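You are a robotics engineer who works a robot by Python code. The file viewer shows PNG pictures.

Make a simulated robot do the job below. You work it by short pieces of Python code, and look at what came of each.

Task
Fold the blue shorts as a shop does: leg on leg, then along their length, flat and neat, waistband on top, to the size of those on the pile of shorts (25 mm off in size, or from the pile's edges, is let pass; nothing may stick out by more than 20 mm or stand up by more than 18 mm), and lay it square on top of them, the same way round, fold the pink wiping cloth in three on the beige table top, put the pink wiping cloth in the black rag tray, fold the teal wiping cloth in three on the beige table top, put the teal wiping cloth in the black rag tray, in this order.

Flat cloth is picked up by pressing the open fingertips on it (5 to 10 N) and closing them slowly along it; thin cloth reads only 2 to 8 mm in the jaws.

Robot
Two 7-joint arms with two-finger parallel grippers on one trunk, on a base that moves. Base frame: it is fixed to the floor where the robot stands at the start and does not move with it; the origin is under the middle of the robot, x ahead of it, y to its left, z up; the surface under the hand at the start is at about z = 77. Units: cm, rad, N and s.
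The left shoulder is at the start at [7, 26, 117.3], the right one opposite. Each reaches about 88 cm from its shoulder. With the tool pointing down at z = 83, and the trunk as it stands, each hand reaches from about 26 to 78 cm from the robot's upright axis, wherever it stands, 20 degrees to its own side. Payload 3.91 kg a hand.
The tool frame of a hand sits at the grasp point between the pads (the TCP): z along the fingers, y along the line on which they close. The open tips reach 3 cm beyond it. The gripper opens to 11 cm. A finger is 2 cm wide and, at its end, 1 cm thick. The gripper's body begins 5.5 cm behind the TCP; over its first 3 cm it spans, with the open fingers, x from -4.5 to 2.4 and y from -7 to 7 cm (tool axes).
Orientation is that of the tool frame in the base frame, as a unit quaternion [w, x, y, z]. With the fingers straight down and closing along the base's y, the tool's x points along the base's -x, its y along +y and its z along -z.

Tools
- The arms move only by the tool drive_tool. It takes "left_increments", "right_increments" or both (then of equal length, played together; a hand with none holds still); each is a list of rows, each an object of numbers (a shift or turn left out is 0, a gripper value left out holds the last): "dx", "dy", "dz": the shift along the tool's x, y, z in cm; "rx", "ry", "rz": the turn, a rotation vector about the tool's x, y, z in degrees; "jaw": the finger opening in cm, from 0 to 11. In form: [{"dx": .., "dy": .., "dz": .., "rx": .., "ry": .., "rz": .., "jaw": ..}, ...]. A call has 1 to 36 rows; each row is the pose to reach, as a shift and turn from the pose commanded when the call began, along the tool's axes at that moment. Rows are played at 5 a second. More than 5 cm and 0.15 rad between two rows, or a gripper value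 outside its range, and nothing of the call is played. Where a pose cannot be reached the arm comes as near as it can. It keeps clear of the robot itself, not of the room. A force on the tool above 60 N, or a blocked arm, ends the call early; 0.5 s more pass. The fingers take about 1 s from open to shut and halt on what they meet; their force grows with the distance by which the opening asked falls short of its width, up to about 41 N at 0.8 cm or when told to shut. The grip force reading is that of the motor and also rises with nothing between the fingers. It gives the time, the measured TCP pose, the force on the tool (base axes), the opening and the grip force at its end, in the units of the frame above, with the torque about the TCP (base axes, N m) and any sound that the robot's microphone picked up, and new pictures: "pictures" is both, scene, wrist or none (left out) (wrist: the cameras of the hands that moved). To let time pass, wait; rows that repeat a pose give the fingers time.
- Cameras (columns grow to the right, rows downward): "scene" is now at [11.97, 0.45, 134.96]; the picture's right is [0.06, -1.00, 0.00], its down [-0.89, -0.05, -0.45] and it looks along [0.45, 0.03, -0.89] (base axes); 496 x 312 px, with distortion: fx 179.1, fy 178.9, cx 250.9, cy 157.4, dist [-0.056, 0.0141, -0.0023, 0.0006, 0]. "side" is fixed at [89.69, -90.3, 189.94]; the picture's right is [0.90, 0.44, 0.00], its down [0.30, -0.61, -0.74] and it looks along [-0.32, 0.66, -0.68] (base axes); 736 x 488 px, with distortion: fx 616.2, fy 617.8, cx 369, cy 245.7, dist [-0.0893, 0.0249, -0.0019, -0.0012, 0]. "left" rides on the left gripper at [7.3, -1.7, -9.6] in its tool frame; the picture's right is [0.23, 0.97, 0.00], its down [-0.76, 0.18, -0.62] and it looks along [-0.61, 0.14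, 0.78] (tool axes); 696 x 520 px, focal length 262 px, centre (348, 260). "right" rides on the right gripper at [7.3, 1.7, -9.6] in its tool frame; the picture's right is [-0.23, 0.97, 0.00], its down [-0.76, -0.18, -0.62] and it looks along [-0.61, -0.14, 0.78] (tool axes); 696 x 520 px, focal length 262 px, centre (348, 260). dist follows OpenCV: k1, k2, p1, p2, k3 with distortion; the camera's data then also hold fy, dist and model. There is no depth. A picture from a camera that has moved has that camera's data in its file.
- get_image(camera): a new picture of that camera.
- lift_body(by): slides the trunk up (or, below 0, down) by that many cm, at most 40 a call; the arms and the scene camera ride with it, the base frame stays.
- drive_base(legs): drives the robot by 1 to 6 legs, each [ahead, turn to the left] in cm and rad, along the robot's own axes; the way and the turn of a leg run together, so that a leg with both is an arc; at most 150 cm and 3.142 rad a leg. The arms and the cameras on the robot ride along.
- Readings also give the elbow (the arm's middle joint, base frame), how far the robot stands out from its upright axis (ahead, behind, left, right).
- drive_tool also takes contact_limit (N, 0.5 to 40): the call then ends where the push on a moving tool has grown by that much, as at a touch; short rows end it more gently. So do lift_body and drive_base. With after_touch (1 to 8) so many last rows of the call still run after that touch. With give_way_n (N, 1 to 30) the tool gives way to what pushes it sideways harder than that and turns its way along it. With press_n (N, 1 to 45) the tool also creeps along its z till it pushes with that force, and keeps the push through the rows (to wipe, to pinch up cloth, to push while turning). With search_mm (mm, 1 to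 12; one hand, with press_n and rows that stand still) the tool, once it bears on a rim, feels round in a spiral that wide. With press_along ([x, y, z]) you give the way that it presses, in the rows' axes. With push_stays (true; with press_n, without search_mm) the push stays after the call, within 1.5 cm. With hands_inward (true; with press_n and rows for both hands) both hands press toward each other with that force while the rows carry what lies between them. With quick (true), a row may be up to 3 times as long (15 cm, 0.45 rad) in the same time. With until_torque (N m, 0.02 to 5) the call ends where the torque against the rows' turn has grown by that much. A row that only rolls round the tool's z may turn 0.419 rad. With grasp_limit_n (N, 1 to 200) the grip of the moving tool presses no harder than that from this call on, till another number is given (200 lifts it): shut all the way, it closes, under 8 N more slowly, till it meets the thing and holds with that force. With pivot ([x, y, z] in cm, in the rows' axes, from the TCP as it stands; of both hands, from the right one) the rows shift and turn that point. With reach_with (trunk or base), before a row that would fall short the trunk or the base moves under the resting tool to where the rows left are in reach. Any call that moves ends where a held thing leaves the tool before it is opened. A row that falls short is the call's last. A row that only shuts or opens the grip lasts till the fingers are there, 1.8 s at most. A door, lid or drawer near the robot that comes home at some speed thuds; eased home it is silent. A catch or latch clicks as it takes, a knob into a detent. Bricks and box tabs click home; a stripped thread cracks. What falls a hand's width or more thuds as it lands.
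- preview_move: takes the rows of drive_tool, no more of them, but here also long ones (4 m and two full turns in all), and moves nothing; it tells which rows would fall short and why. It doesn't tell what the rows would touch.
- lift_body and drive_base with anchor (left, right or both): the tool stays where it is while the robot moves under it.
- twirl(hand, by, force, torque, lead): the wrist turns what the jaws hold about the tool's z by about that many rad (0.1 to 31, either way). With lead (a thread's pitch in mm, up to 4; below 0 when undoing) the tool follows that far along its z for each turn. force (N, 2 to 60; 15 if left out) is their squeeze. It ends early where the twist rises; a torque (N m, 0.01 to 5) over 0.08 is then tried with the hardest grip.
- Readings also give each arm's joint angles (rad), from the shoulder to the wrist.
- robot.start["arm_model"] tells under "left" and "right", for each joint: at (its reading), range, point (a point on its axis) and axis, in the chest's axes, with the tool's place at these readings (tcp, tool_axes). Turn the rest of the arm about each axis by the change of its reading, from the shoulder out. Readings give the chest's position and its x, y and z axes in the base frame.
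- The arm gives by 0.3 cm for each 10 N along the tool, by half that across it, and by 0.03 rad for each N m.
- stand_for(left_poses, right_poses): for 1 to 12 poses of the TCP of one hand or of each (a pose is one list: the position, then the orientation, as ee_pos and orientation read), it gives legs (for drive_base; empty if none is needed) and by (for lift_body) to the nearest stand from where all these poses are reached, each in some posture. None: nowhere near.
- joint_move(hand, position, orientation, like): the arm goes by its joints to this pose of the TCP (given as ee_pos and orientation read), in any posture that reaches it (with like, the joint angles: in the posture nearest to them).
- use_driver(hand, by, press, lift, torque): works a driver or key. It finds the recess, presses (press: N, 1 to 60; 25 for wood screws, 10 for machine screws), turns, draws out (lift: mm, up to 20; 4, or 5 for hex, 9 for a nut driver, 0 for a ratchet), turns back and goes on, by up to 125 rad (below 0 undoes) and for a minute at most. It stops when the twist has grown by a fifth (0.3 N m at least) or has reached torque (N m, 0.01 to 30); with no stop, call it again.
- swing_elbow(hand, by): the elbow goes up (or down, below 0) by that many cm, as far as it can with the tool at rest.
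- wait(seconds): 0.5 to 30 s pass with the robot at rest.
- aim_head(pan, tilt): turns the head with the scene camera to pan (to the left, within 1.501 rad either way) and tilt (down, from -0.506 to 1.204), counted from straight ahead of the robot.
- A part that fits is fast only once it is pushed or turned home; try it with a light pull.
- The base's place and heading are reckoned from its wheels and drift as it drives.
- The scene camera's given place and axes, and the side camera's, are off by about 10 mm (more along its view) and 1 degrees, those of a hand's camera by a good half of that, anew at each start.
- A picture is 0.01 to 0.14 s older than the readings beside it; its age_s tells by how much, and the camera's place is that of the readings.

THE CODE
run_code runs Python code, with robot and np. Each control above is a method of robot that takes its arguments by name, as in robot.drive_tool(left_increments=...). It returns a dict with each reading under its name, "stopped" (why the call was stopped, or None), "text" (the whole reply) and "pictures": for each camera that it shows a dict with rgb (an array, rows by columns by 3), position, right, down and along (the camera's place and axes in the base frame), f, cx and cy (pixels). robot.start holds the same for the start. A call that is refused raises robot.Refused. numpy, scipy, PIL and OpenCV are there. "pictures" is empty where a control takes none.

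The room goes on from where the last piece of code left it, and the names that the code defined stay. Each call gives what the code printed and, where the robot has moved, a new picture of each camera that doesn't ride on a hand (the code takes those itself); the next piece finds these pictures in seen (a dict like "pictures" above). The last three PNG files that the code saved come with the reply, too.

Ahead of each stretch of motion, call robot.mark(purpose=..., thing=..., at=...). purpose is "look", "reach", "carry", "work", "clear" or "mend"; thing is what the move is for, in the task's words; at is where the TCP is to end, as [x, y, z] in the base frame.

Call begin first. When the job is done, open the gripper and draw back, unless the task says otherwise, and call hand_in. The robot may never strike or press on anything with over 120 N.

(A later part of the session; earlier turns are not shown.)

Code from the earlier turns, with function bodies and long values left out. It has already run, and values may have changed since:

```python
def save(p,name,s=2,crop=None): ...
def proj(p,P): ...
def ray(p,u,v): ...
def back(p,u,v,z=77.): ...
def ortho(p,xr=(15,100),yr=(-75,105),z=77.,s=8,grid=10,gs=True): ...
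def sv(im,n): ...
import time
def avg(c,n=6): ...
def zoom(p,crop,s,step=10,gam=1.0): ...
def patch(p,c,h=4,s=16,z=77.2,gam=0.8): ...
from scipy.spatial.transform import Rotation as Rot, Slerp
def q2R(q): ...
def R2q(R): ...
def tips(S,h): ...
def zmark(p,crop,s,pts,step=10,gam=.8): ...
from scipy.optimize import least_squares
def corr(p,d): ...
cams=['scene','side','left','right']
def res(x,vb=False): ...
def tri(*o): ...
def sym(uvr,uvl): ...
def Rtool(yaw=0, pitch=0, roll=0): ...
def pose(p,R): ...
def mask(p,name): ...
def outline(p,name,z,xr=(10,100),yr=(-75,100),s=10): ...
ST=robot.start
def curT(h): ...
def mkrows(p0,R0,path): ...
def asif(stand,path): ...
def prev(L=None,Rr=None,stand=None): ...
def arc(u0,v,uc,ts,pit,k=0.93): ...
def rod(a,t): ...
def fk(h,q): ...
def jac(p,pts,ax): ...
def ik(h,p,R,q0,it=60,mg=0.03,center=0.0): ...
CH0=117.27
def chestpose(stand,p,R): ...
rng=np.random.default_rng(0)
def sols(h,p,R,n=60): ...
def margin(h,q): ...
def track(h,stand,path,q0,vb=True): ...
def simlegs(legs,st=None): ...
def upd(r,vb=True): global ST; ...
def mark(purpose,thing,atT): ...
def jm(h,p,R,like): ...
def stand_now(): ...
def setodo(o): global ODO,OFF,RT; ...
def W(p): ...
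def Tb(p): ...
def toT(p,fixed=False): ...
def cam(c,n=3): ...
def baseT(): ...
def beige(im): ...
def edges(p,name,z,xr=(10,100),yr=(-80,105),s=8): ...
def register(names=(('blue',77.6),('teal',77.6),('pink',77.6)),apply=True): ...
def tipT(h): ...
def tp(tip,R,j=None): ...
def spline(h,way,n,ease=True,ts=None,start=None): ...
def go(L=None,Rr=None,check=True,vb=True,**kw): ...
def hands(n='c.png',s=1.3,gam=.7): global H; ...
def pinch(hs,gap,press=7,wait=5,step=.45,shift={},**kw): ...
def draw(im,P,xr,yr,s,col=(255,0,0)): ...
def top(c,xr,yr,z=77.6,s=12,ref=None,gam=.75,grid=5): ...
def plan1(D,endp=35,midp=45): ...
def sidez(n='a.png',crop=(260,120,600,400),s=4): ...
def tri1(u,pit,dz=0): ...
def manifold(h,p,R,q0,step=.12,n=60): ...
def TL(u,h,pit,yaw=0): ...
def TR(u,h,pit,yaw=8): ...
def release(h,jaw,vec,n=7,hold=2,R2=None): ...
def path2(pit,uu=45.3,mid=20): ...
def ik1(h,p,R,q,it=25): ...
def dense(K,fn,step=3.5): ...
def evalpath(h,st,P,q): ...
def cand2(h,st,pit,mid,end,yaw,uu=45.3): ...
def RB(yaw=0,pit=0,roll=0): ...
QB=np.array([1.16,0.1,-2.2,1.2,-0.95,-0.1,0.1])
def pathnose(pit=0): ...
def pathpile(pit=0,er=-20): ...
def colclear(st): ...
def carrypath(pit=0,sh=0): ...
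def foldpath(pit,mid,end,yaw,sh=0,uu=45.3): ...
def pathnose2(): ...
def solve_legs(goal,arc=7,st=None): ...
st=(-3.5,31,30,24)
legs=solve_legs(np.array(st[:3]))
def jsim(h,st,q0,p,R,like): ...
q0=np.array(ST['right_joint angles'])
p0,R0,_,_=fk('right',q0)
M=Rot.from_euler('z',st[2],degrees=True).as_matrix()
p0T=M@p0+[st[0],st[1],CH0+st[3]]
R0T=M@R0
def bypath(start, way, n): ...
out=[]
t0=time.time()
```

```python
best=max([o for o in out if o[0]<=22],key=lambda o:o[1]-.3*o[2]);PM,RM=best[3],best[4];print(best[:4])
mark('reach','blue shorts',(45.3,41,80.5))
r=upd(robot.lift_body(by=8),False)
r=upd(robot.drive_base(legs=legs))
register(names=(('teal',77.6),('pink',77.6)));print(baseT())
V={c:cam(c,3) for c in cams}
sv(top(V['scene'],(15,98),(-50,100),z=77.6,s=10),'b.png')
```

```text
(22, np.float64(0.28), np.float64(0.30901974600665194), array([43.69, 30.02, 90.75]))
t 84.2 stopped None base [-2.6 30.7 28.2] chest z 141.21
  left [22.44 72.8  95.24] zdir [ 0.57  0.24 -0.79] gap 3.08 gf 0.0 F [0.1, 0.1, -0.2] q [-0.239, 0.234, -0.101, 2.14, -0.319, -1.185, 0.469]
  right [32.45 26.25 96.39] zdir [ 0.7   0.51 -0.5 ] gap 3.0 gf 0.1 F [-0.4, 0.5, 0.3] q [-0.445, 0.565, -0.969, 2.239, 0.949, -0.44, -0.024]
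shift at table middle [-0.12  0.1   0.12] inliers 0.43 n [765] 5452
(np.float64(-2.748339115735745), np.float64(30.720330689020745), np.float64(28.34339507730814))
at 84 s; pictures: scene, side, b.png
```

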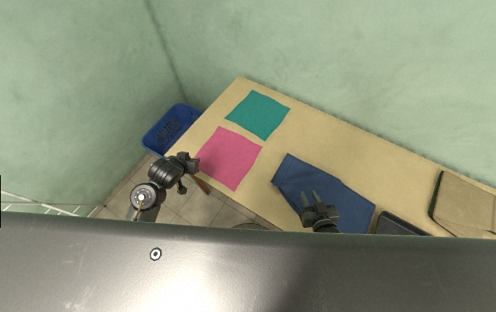

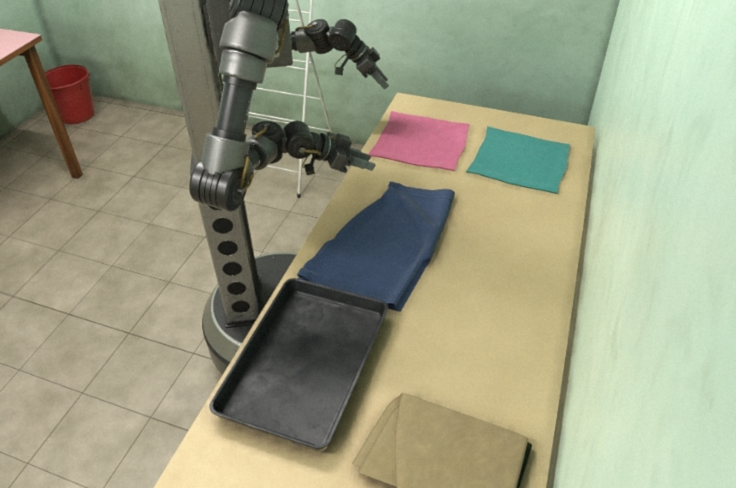

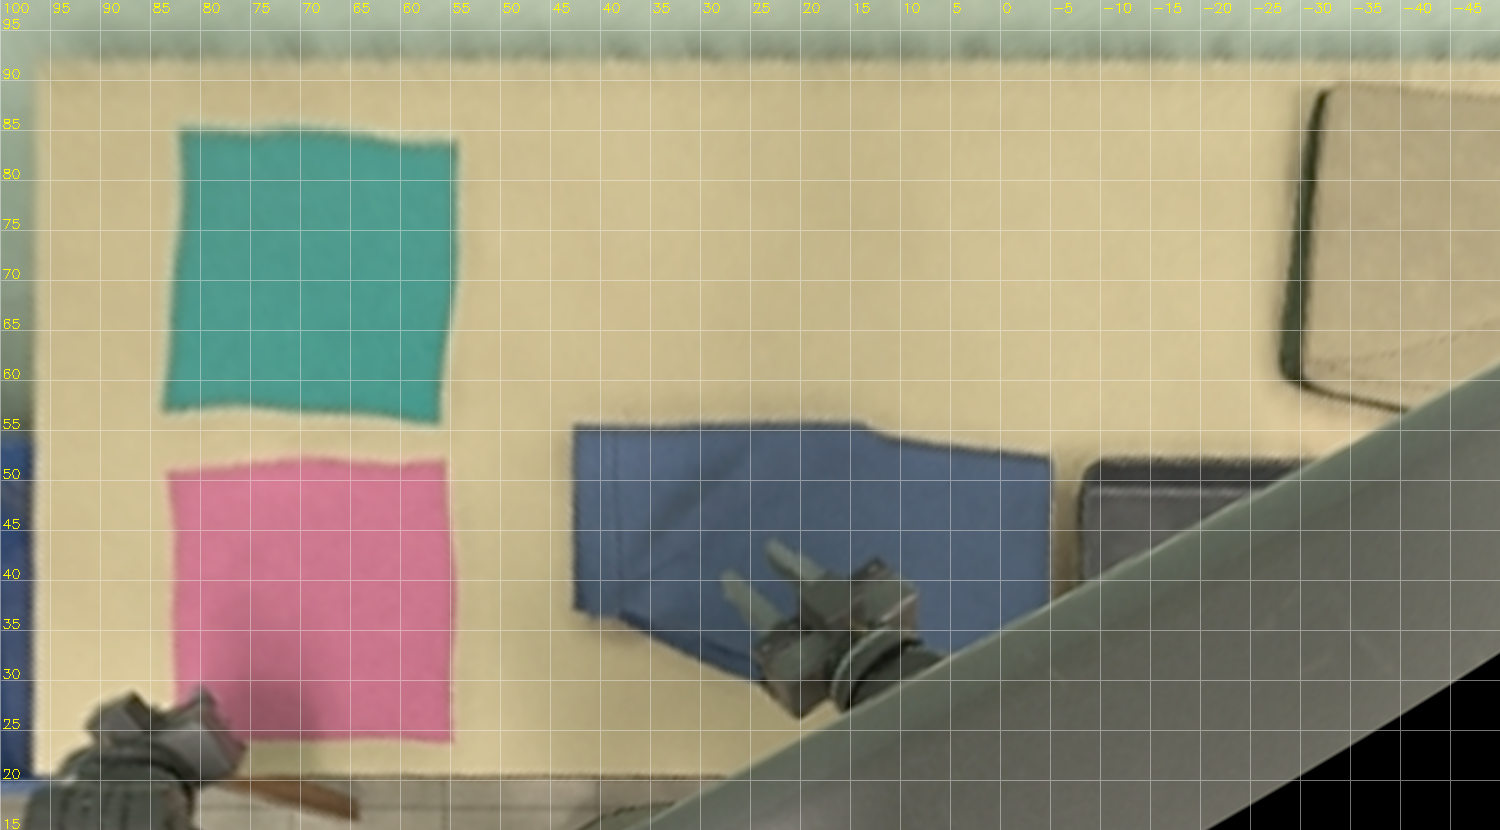

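```python
def flow(h,way,n=None,jaw=None,start=None,vmax=4.2,wmax=.135,smooth=2):
    p0,R0=curT(h) if start is None else start[:2]
    P=[p0]+[np.asarray(w[0],float) for w in way];Rs=Rot.from_matrix([R0]+[w[1] for w in way])
    d=[max(np.linalg.norm(P[i+1]-P[i])/vmax,(Rs[i+1]*Rs[i].inv()).magnitude()/wmax,1e-3) for i in range(len(way))]
    T=np.r_[0,np.cumsum(d)]
    if n is None:n=int(np.ceil(T[-1]))+3
    w=np.ones(n);k=min(3,n//2)
    for i in range(k): w[i]=w[-1-i]=(i+1)/(k+1)
    s=np.cumsum(w)/w.sum()*T[-1];s[-1]=T[-1]
    pp=np.stack([np.interp(s,T,np.array(P)[:,i]) for i in range(3)],1);rr=Slerp(T,Rs)(np.clip(s,0,T[-1]))
    pp=np.vstack([p0,pp]);rr=[Rs[0]]+list(rr)
    for _ in range(smooth):
        pp[1:-1]=.25*pp[:-2]+.5*pp[1:-1]+.25*pp[2:]
        rr=[rr[0]]+[Rot.concatenate(rr[i-1:i+2]).mean([1,2,1]) for i in range(1,n)]+[rr[-1]]
    j0=ST[h+'_finger_gap']
    return [(pp[i+1],rr[i+1].as_matrix(),None if jaw is None else (0 if jaw==0 else j0+(jaw-j0)*min(1,(i+1)/(.7*n)))) for i in range(n)]
def sim(h,P,st=None,q=None):
    r_=evalpath(h,stand_now() if st is None else st,P,np.array(ST[h+'_joint angles']) if q is None else q)
    if r_ is None: print(h,'model: fails');return None
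    print(h,'rows',len(P),'margin',r_[0],'jump',round(r_[1],2),'end',r_[3][-1]);return r_[3][-1]
Rr=flow('right',[(PM+[0,0,1],RM),tp((45.3,41.2,81.5),RB(0,0,-4))],jaw=4.5)
q=sim('right',Rr)
print('lowest tip',min((p+3*R[:,2])[2] for p,R,j in Rr),'lowest cam',min((p+R@np.array([7.3,1.7,-9.6]))[2] for p,R,j in Rr))
sim('right',cand2('right',None,0,15,40,180)+pathnose2(),q=ik('right',*chestpose(stand_now(),*tp((45.3,41,77.6),RB(0,0,-8))[:2]),q)[0])
mark('reach','blue shorts',Rr[-1][0])
r=go(None,Rr)
if r:
    hands();sv(top(H['right'],(30,60),(30,52),z=77.6,s=36,grid=1,gam=.55),'a.png')
```

```text
right rows 25 margin 0.27 jump 0.3 end [ 1.04  0.2  -1.74  1.18 -1.18 -0.39 -0.11]
lowest tip 81.5 lowest cam 93.67297408195643
right rows 46 margin 0.03 jump 0.27 end [ 1.63  1.32 -1.76  1.95 -1.44 -0.04 -0.44]
t 89.7 stopped None base [-2.7 30.7 28.3] chest z 141.26
  left [22.23 72.85 95.22] zdir [ 0.57  0.24 -0.79] gap 3.08 gf 0.0 F [0.1, -0.3, 0.0] q [-0.239, 0.234, -0.103, 2.138, -0.316, -1.185, 0.466]
  right [45.31 41.41 84.46] zdir [ 0.   -0.07 -1.  ] gap 4.29 gf 0.1 F [-0.2, -0.3, 0.1] q [1.025, 0.204, -1.721, 1.168, -1.185, -0.398, -0.133]
at 90 s; pictures: scene, side, c.png, a.png
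```

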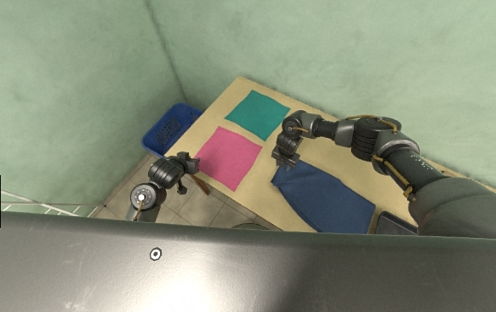

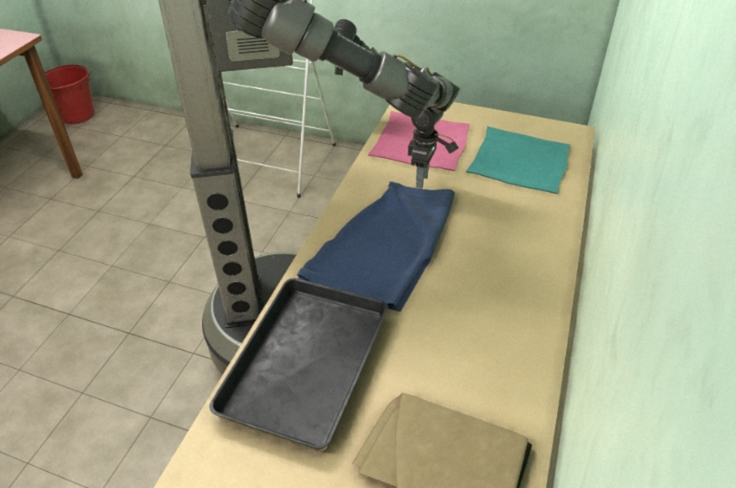

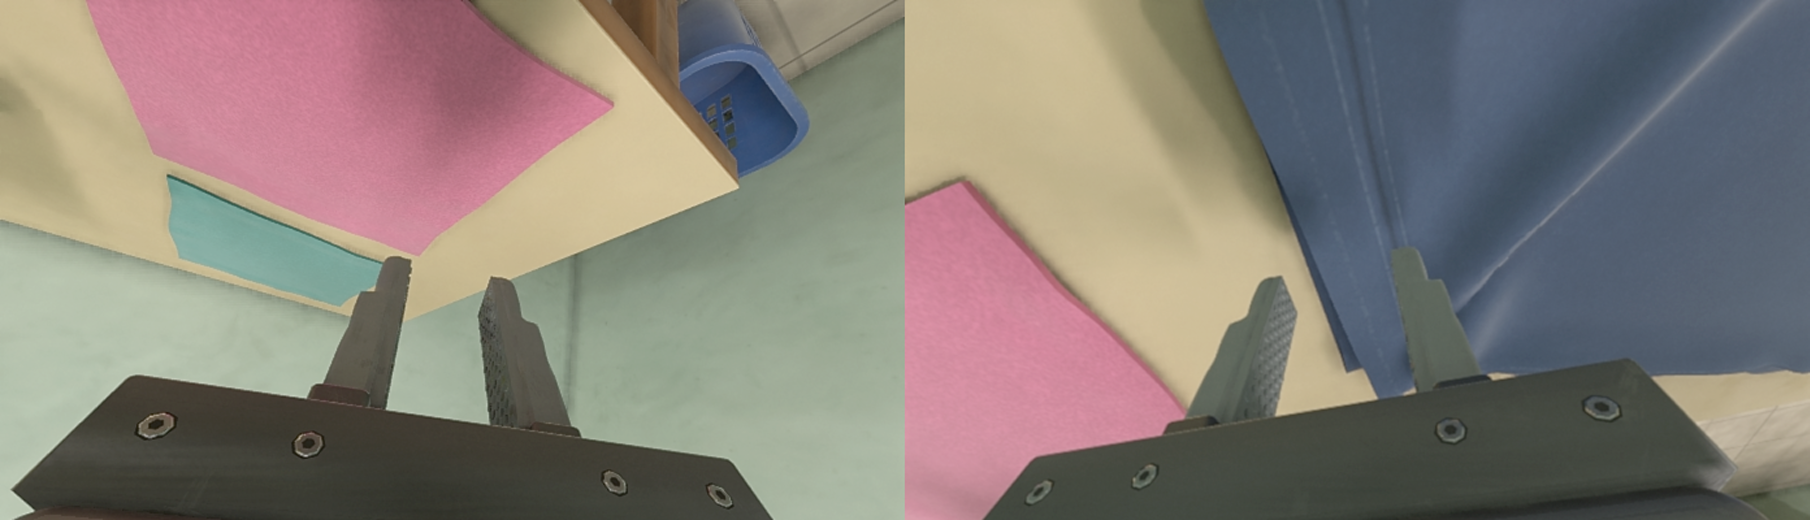

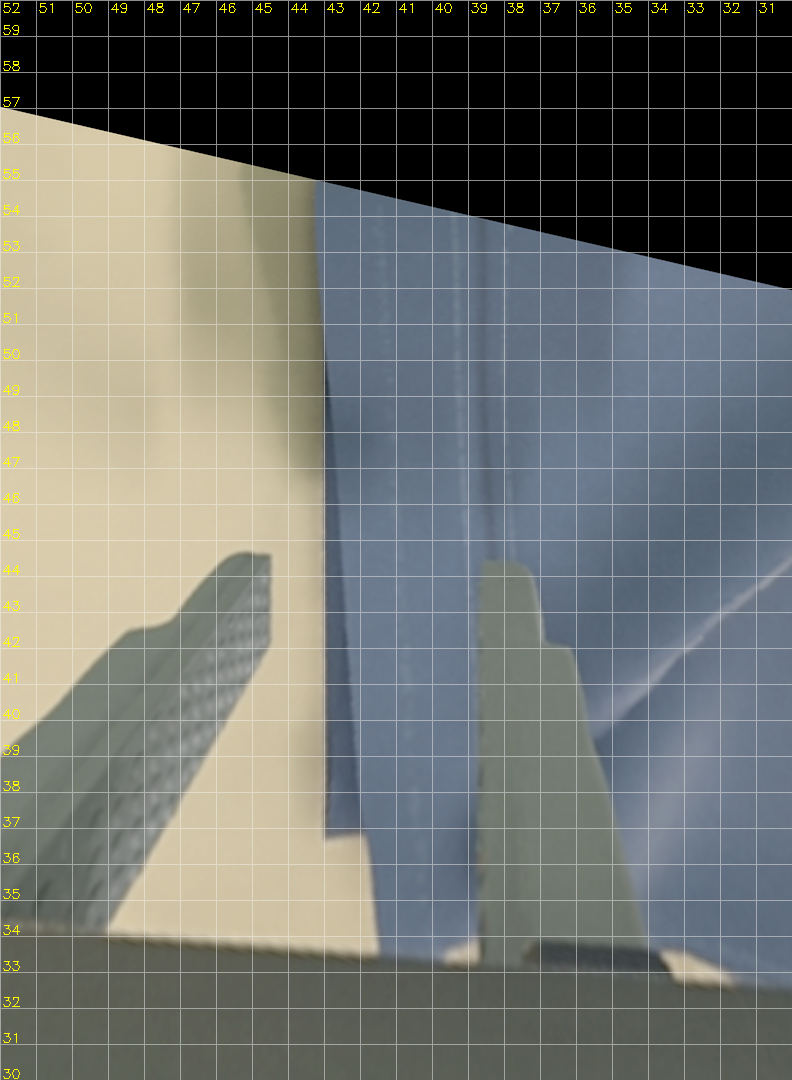

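```python
def edgepinch(h,tip,gap,Rf,dirv,dh=.35,press=7,wait=5,step=.4,cap=10):
    # Rf(tilt) -> orientation; dirv: unit direction in which the outer finger sweeps
    js=[gap]*wait+list(np.arange(gap-step,0.3,-step))+[0,0,0];P=[]
    for j in js:
        jj=max(j,.7);t=min(cap,np.degrees(np.arcsin(min(1,dh/(jj+.5)))))
        P.append(tp(np.array(tip)+np.array(dirv)*(gap-jj)/2,Rf(t),j))
    return P
g=4.3;tip0=np.array([45.0,40.4,78.2]);Rf=lambda t:RB(0,0,-t)
Pp=edgepinch('right',tip0,g,Rf,(0,-1,0))
Rr=flow('right',[Pp[0]],n=4)
mark('reach','blue shorts',Rr[-1][0])
r=go(None,Rr,vb=False);hands('a.png')
mark('work','blue shorts',Pp[-1][0]-[0,0,.7])
r=go(None,Pp,check=False,press_n=8);print(tipT('right'),ST['right_wrist_torque'])
hands();sv(zoom(H['right'],(230,100,430,300),6,20,.55),'b.png')
```

```text
t 94.5 stopped None base [-2.7 30.7 28.3] chest z 141.26
  left [22.19 72.85 95.23] zdir [ 0.57  0.24 -0.79] gap 3.08 gf 0.1 F [0.1, -0.3, -0.1] q [-0.239, 0.234, -0.101, 2.138, -0.316, -1.183, 0.466]
  right [44.98 39.27 80.43] zdir [ 0.   -0.17 -0.99] gap 0.89 gf 40.2 F [-0.4, 1.8, 8.3] q [0.969, 0.131, -1.773, 0.972, -1.173, -0.38, -0.209]
[44.99 38.76 77.47] [-0.02, 0.0, -0.01]
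at 95 s; pictures: scene, side, a.png, c.png, b.png
```

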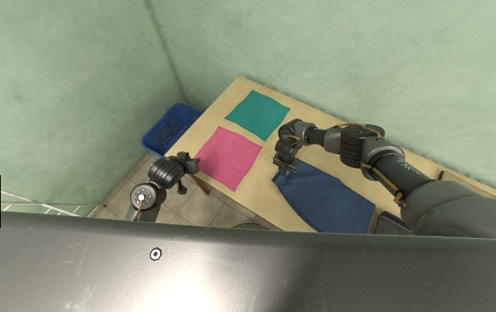

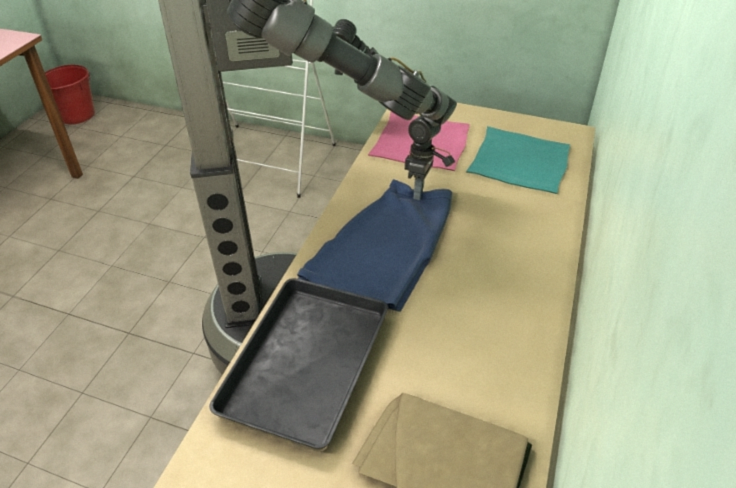

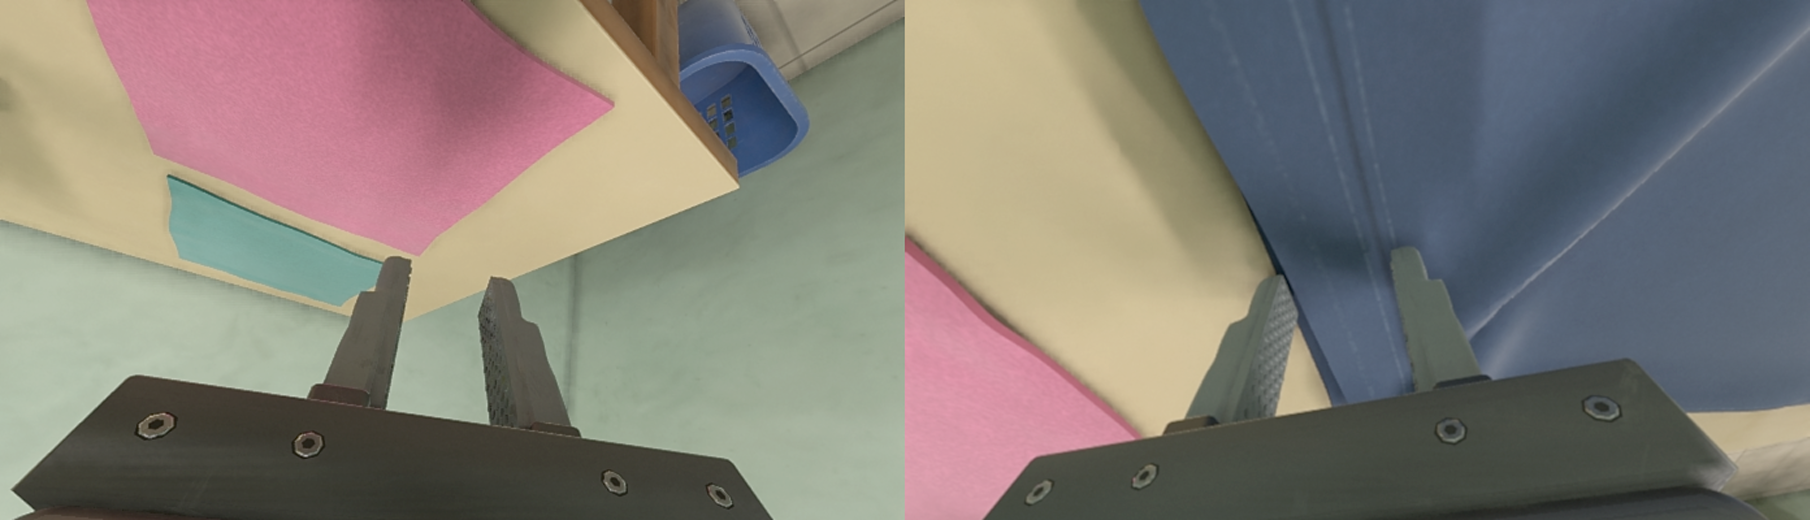

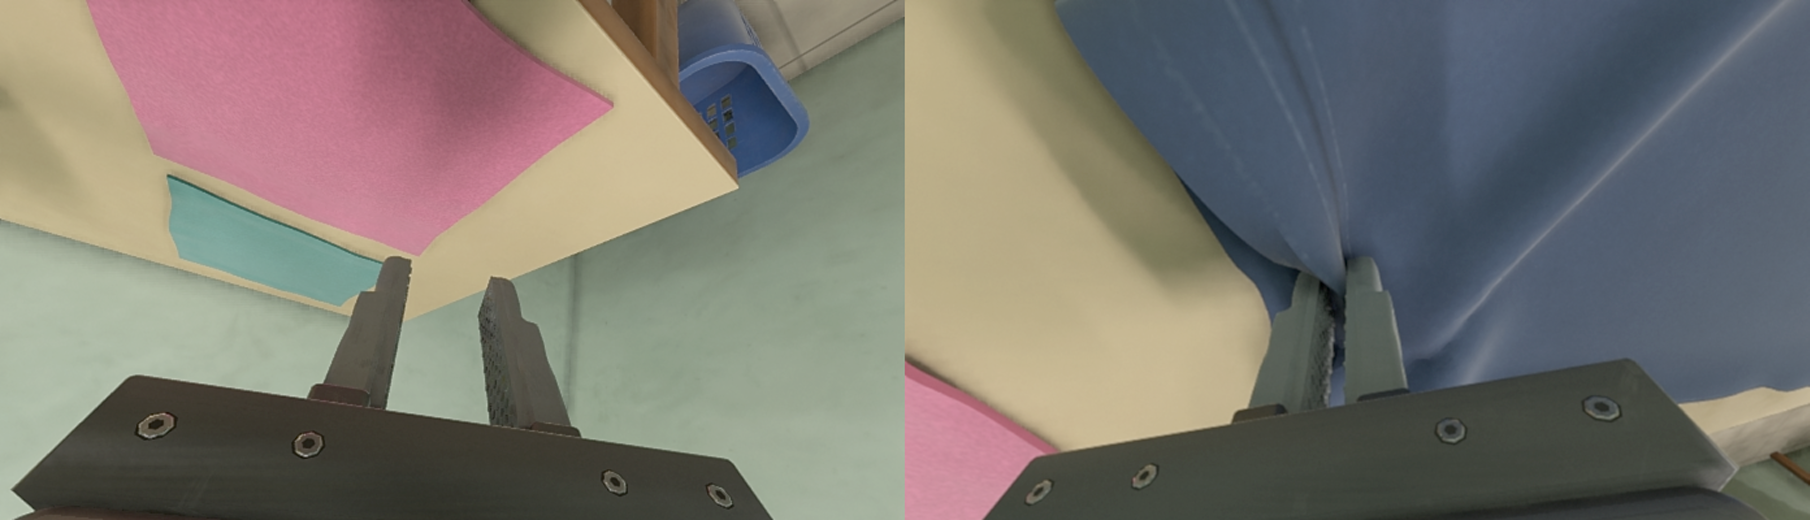

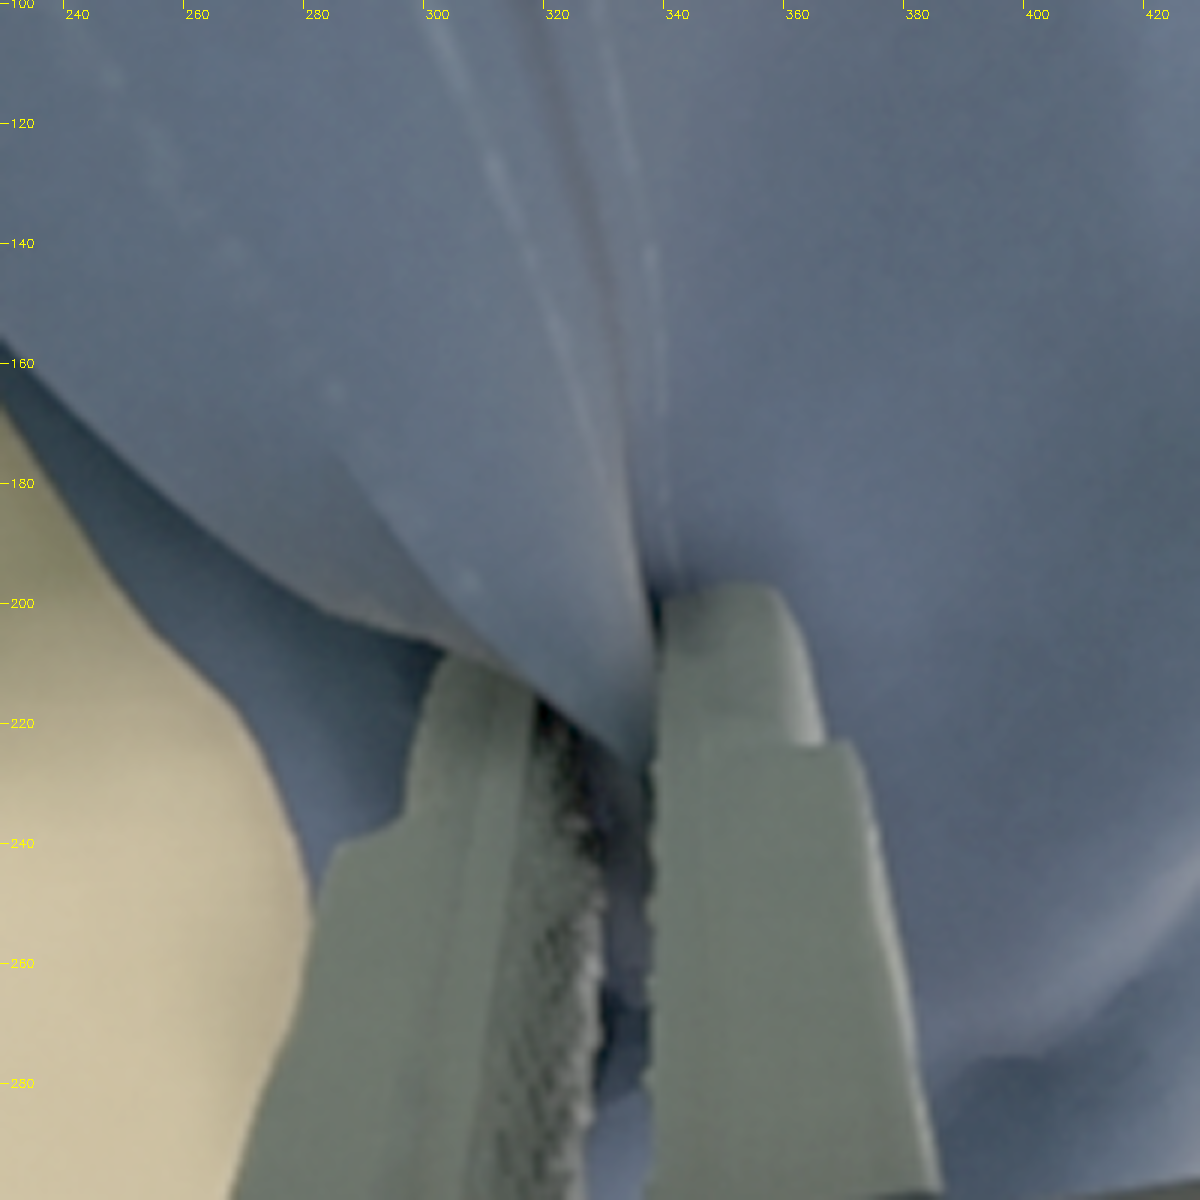

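```python
def T2(v,h,ro,u=45.0): return tp((u,v,77.3+h),RB(0,0,ro),0)
Rr=flow('right',[T2(40.5,2.5,-10),T2(45.0,4.5,-10),T2(41.5,10,-6)],jaw=0,vmax=1.8,smooth=1)
sim('right',Rr)
mark('work','blue shorts',Rr[-1][0])
r=go(None,Rr)
sidez();hands()
sv(np.hstack([top('side',(18,62),(-10,55),z=77.8,s=13),top('scene',(18,62),(-10,55),z=77.8,s=13)]),'b.png')
```

```text
right rows 12 margin 0.08 jump 0.11 end [ 1.09  0.22 -1.65  1.32 -1.38 -0.4   0.03]
t 97.3 stopped None base [-2.7 30.7 28.3] chest z 141.21
  left [22.25 72.82 95.23] zdir [ 0.57  0.24 -0.79] gap 3.08 gf 0.0 F [-0.1, 0.0, -0.2] q [-0.239, 0.234, -0.101, 2.14, -0.319, -1.185, 0.469]
  right [44.99 41.65 90.02] zdir [ 0.   -0.11 -0.99] gap 0.8 gf 36.4 F [0.0, -0.6, -0.8] q [1.194, 0.192, -1.859, 1.344, -1.253, -0.272, 0.099]
at 97 s; pictures: scene, side, a.png, c.png, b.png
```

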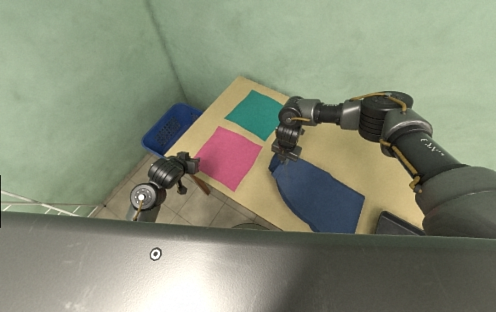

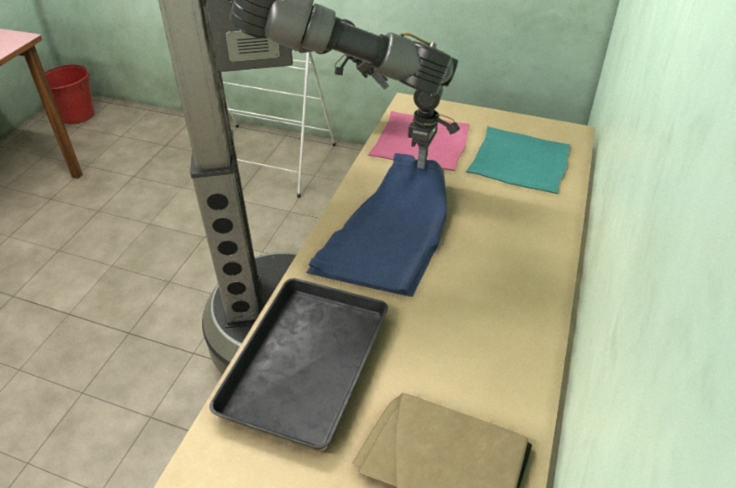

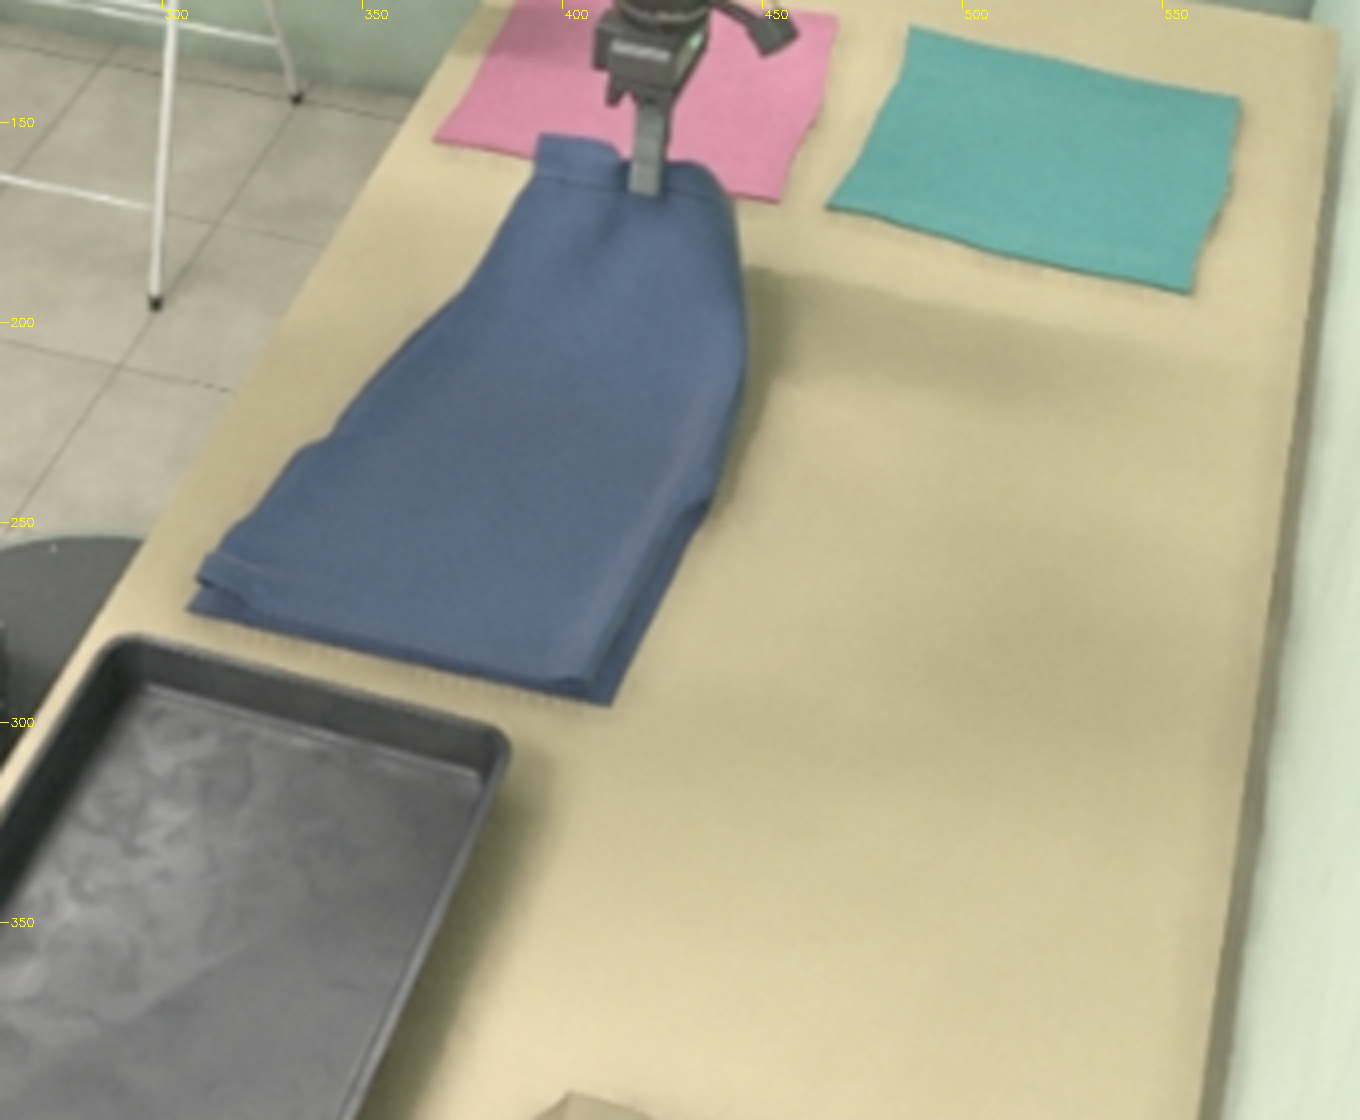

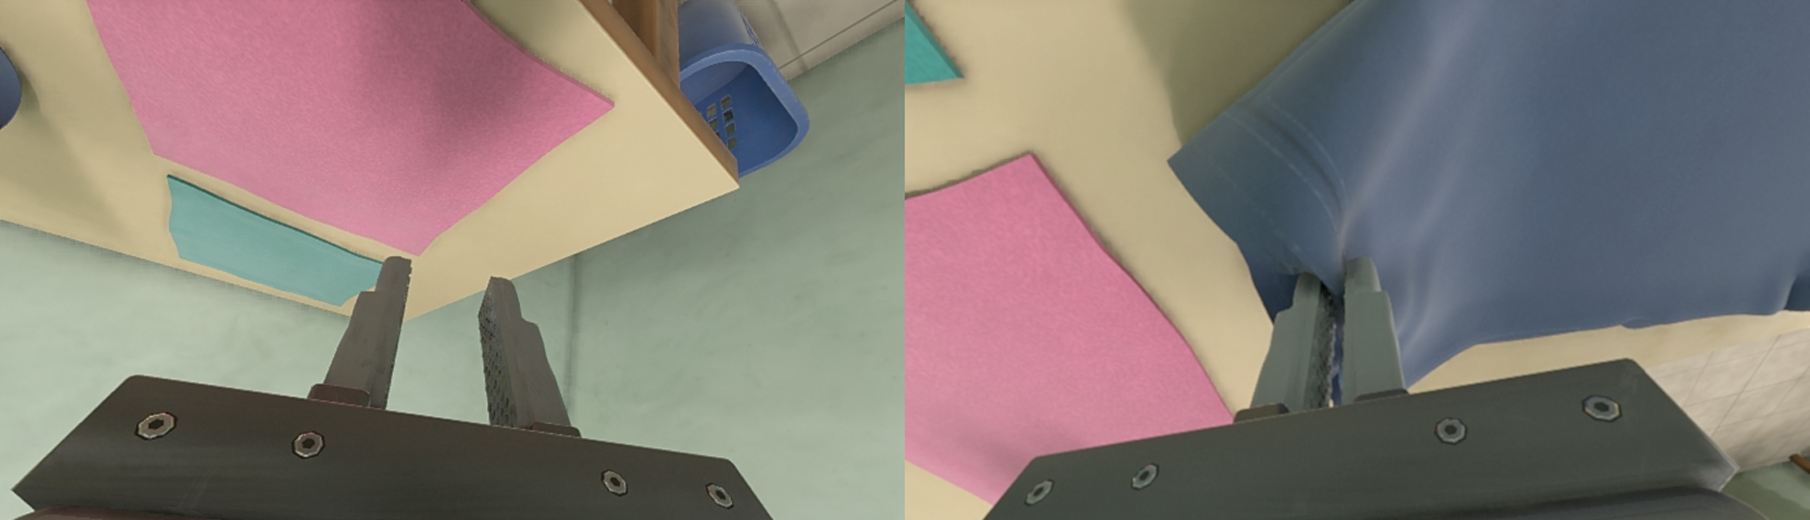

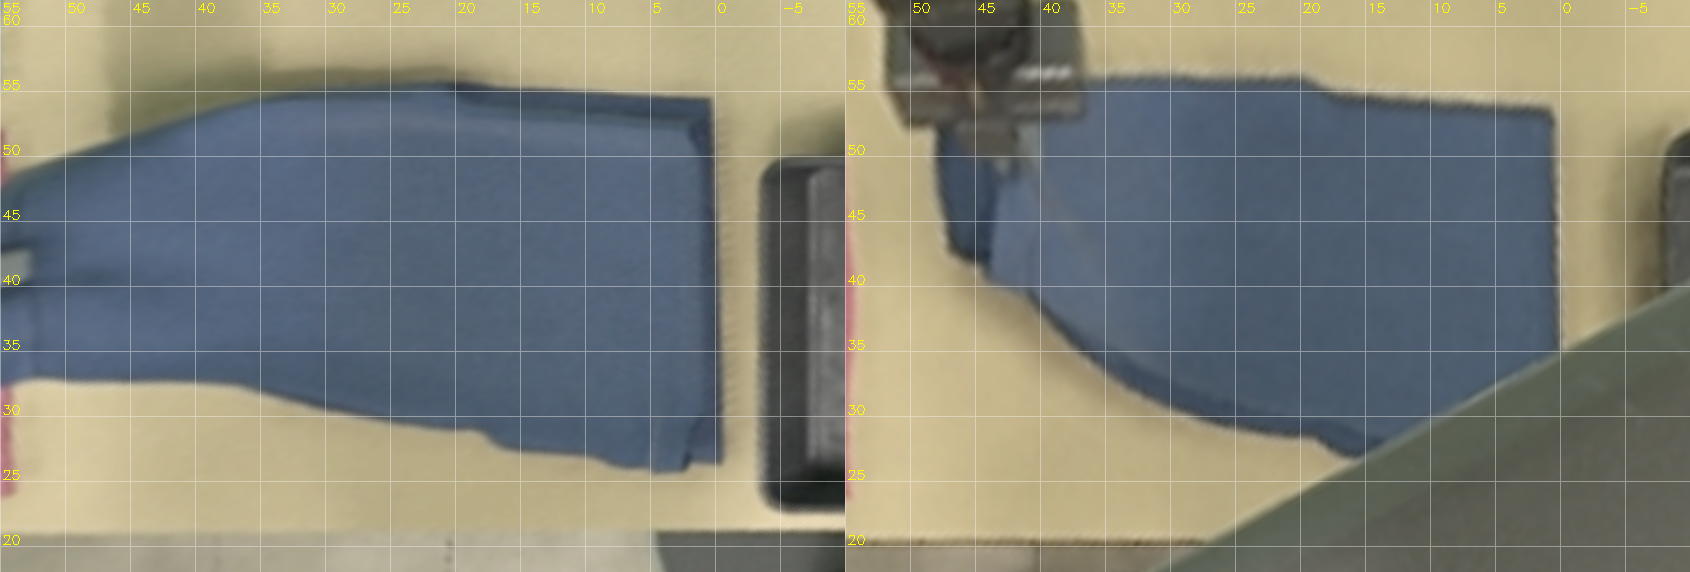

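```python
V={c:cam(c,6) for c in cams}
sv(zoom(V['scene'],(255,125,335,205),12,10,.5),'a.png')
sv(zoom(V['right'],(170,40,430,330),4,20,.5),'b.png')
print(tri((V['left'],(15,70)),(V['scene'],(270,168))))
```

```text
(array([44.25, 47.87, 79.39]), [2.58, 2.58])
at 97 s; pictures: a.png, b.png
```

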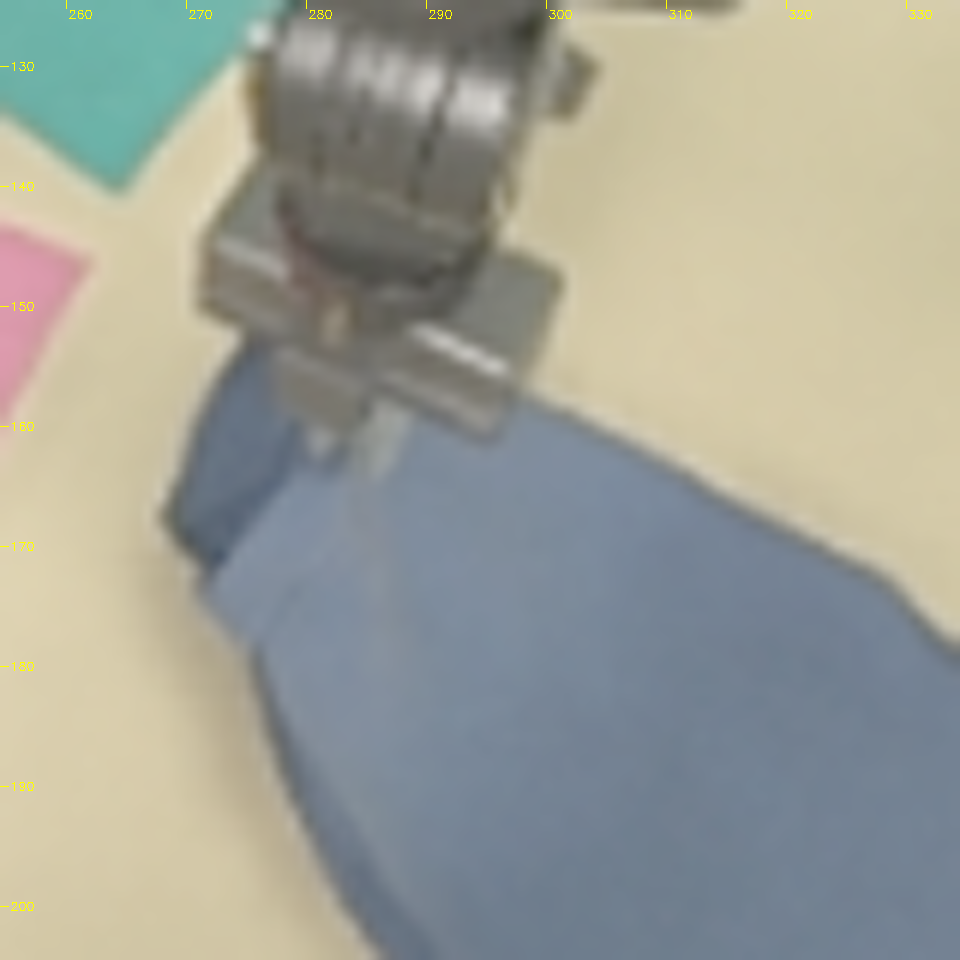

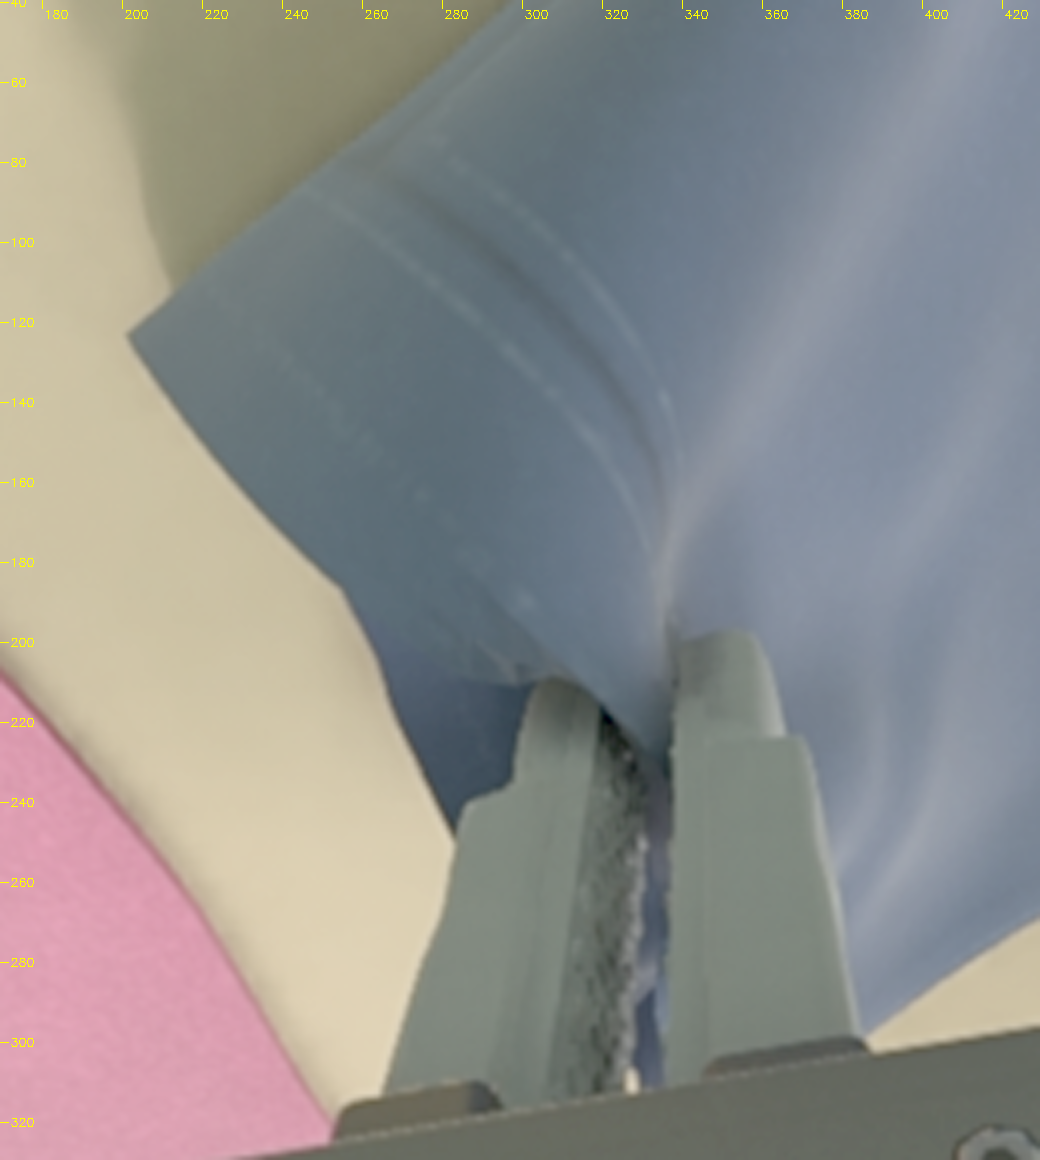

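```python
L=flow('left',[((25,66,92),Rtool(-38,62))])
sim('left',L)
mark('look','blue shorts',L[-1][0])
r=go(L)
hands();sv(zoom(H['left'],(200,60,500,280),5,20,.5),'a.png')
```

```text
left rows 12 margin 0.38 jump 0.13 end [-0.03  0.5  -0.19  1.68 -1.   -0.07  0.25]
t 100.1 stopped None base [-2.7 30.7 28.3] chest z 141.25
  left [24.99 66.03 91.99] zdir [ 0.7  -0.54 -0.47] gap 3.08 gf 0.0 F [0.7, -0.1, 0.3] q [-0.031, 0.496, -0.197, 1.676, -0.997, -0.079, 0.257]
  right [45.01 41.68 89.98] zdir [ 0.   -0.11 -0.99] gap 0.8 gf 36.2 F [-0.1, -0.6, -1.0] q [1.194, 0.192, -1.857, 1.34, -1.251, -0.272, 0.098]
at 100 s; pictures: scene, side, c.png, a.png
```

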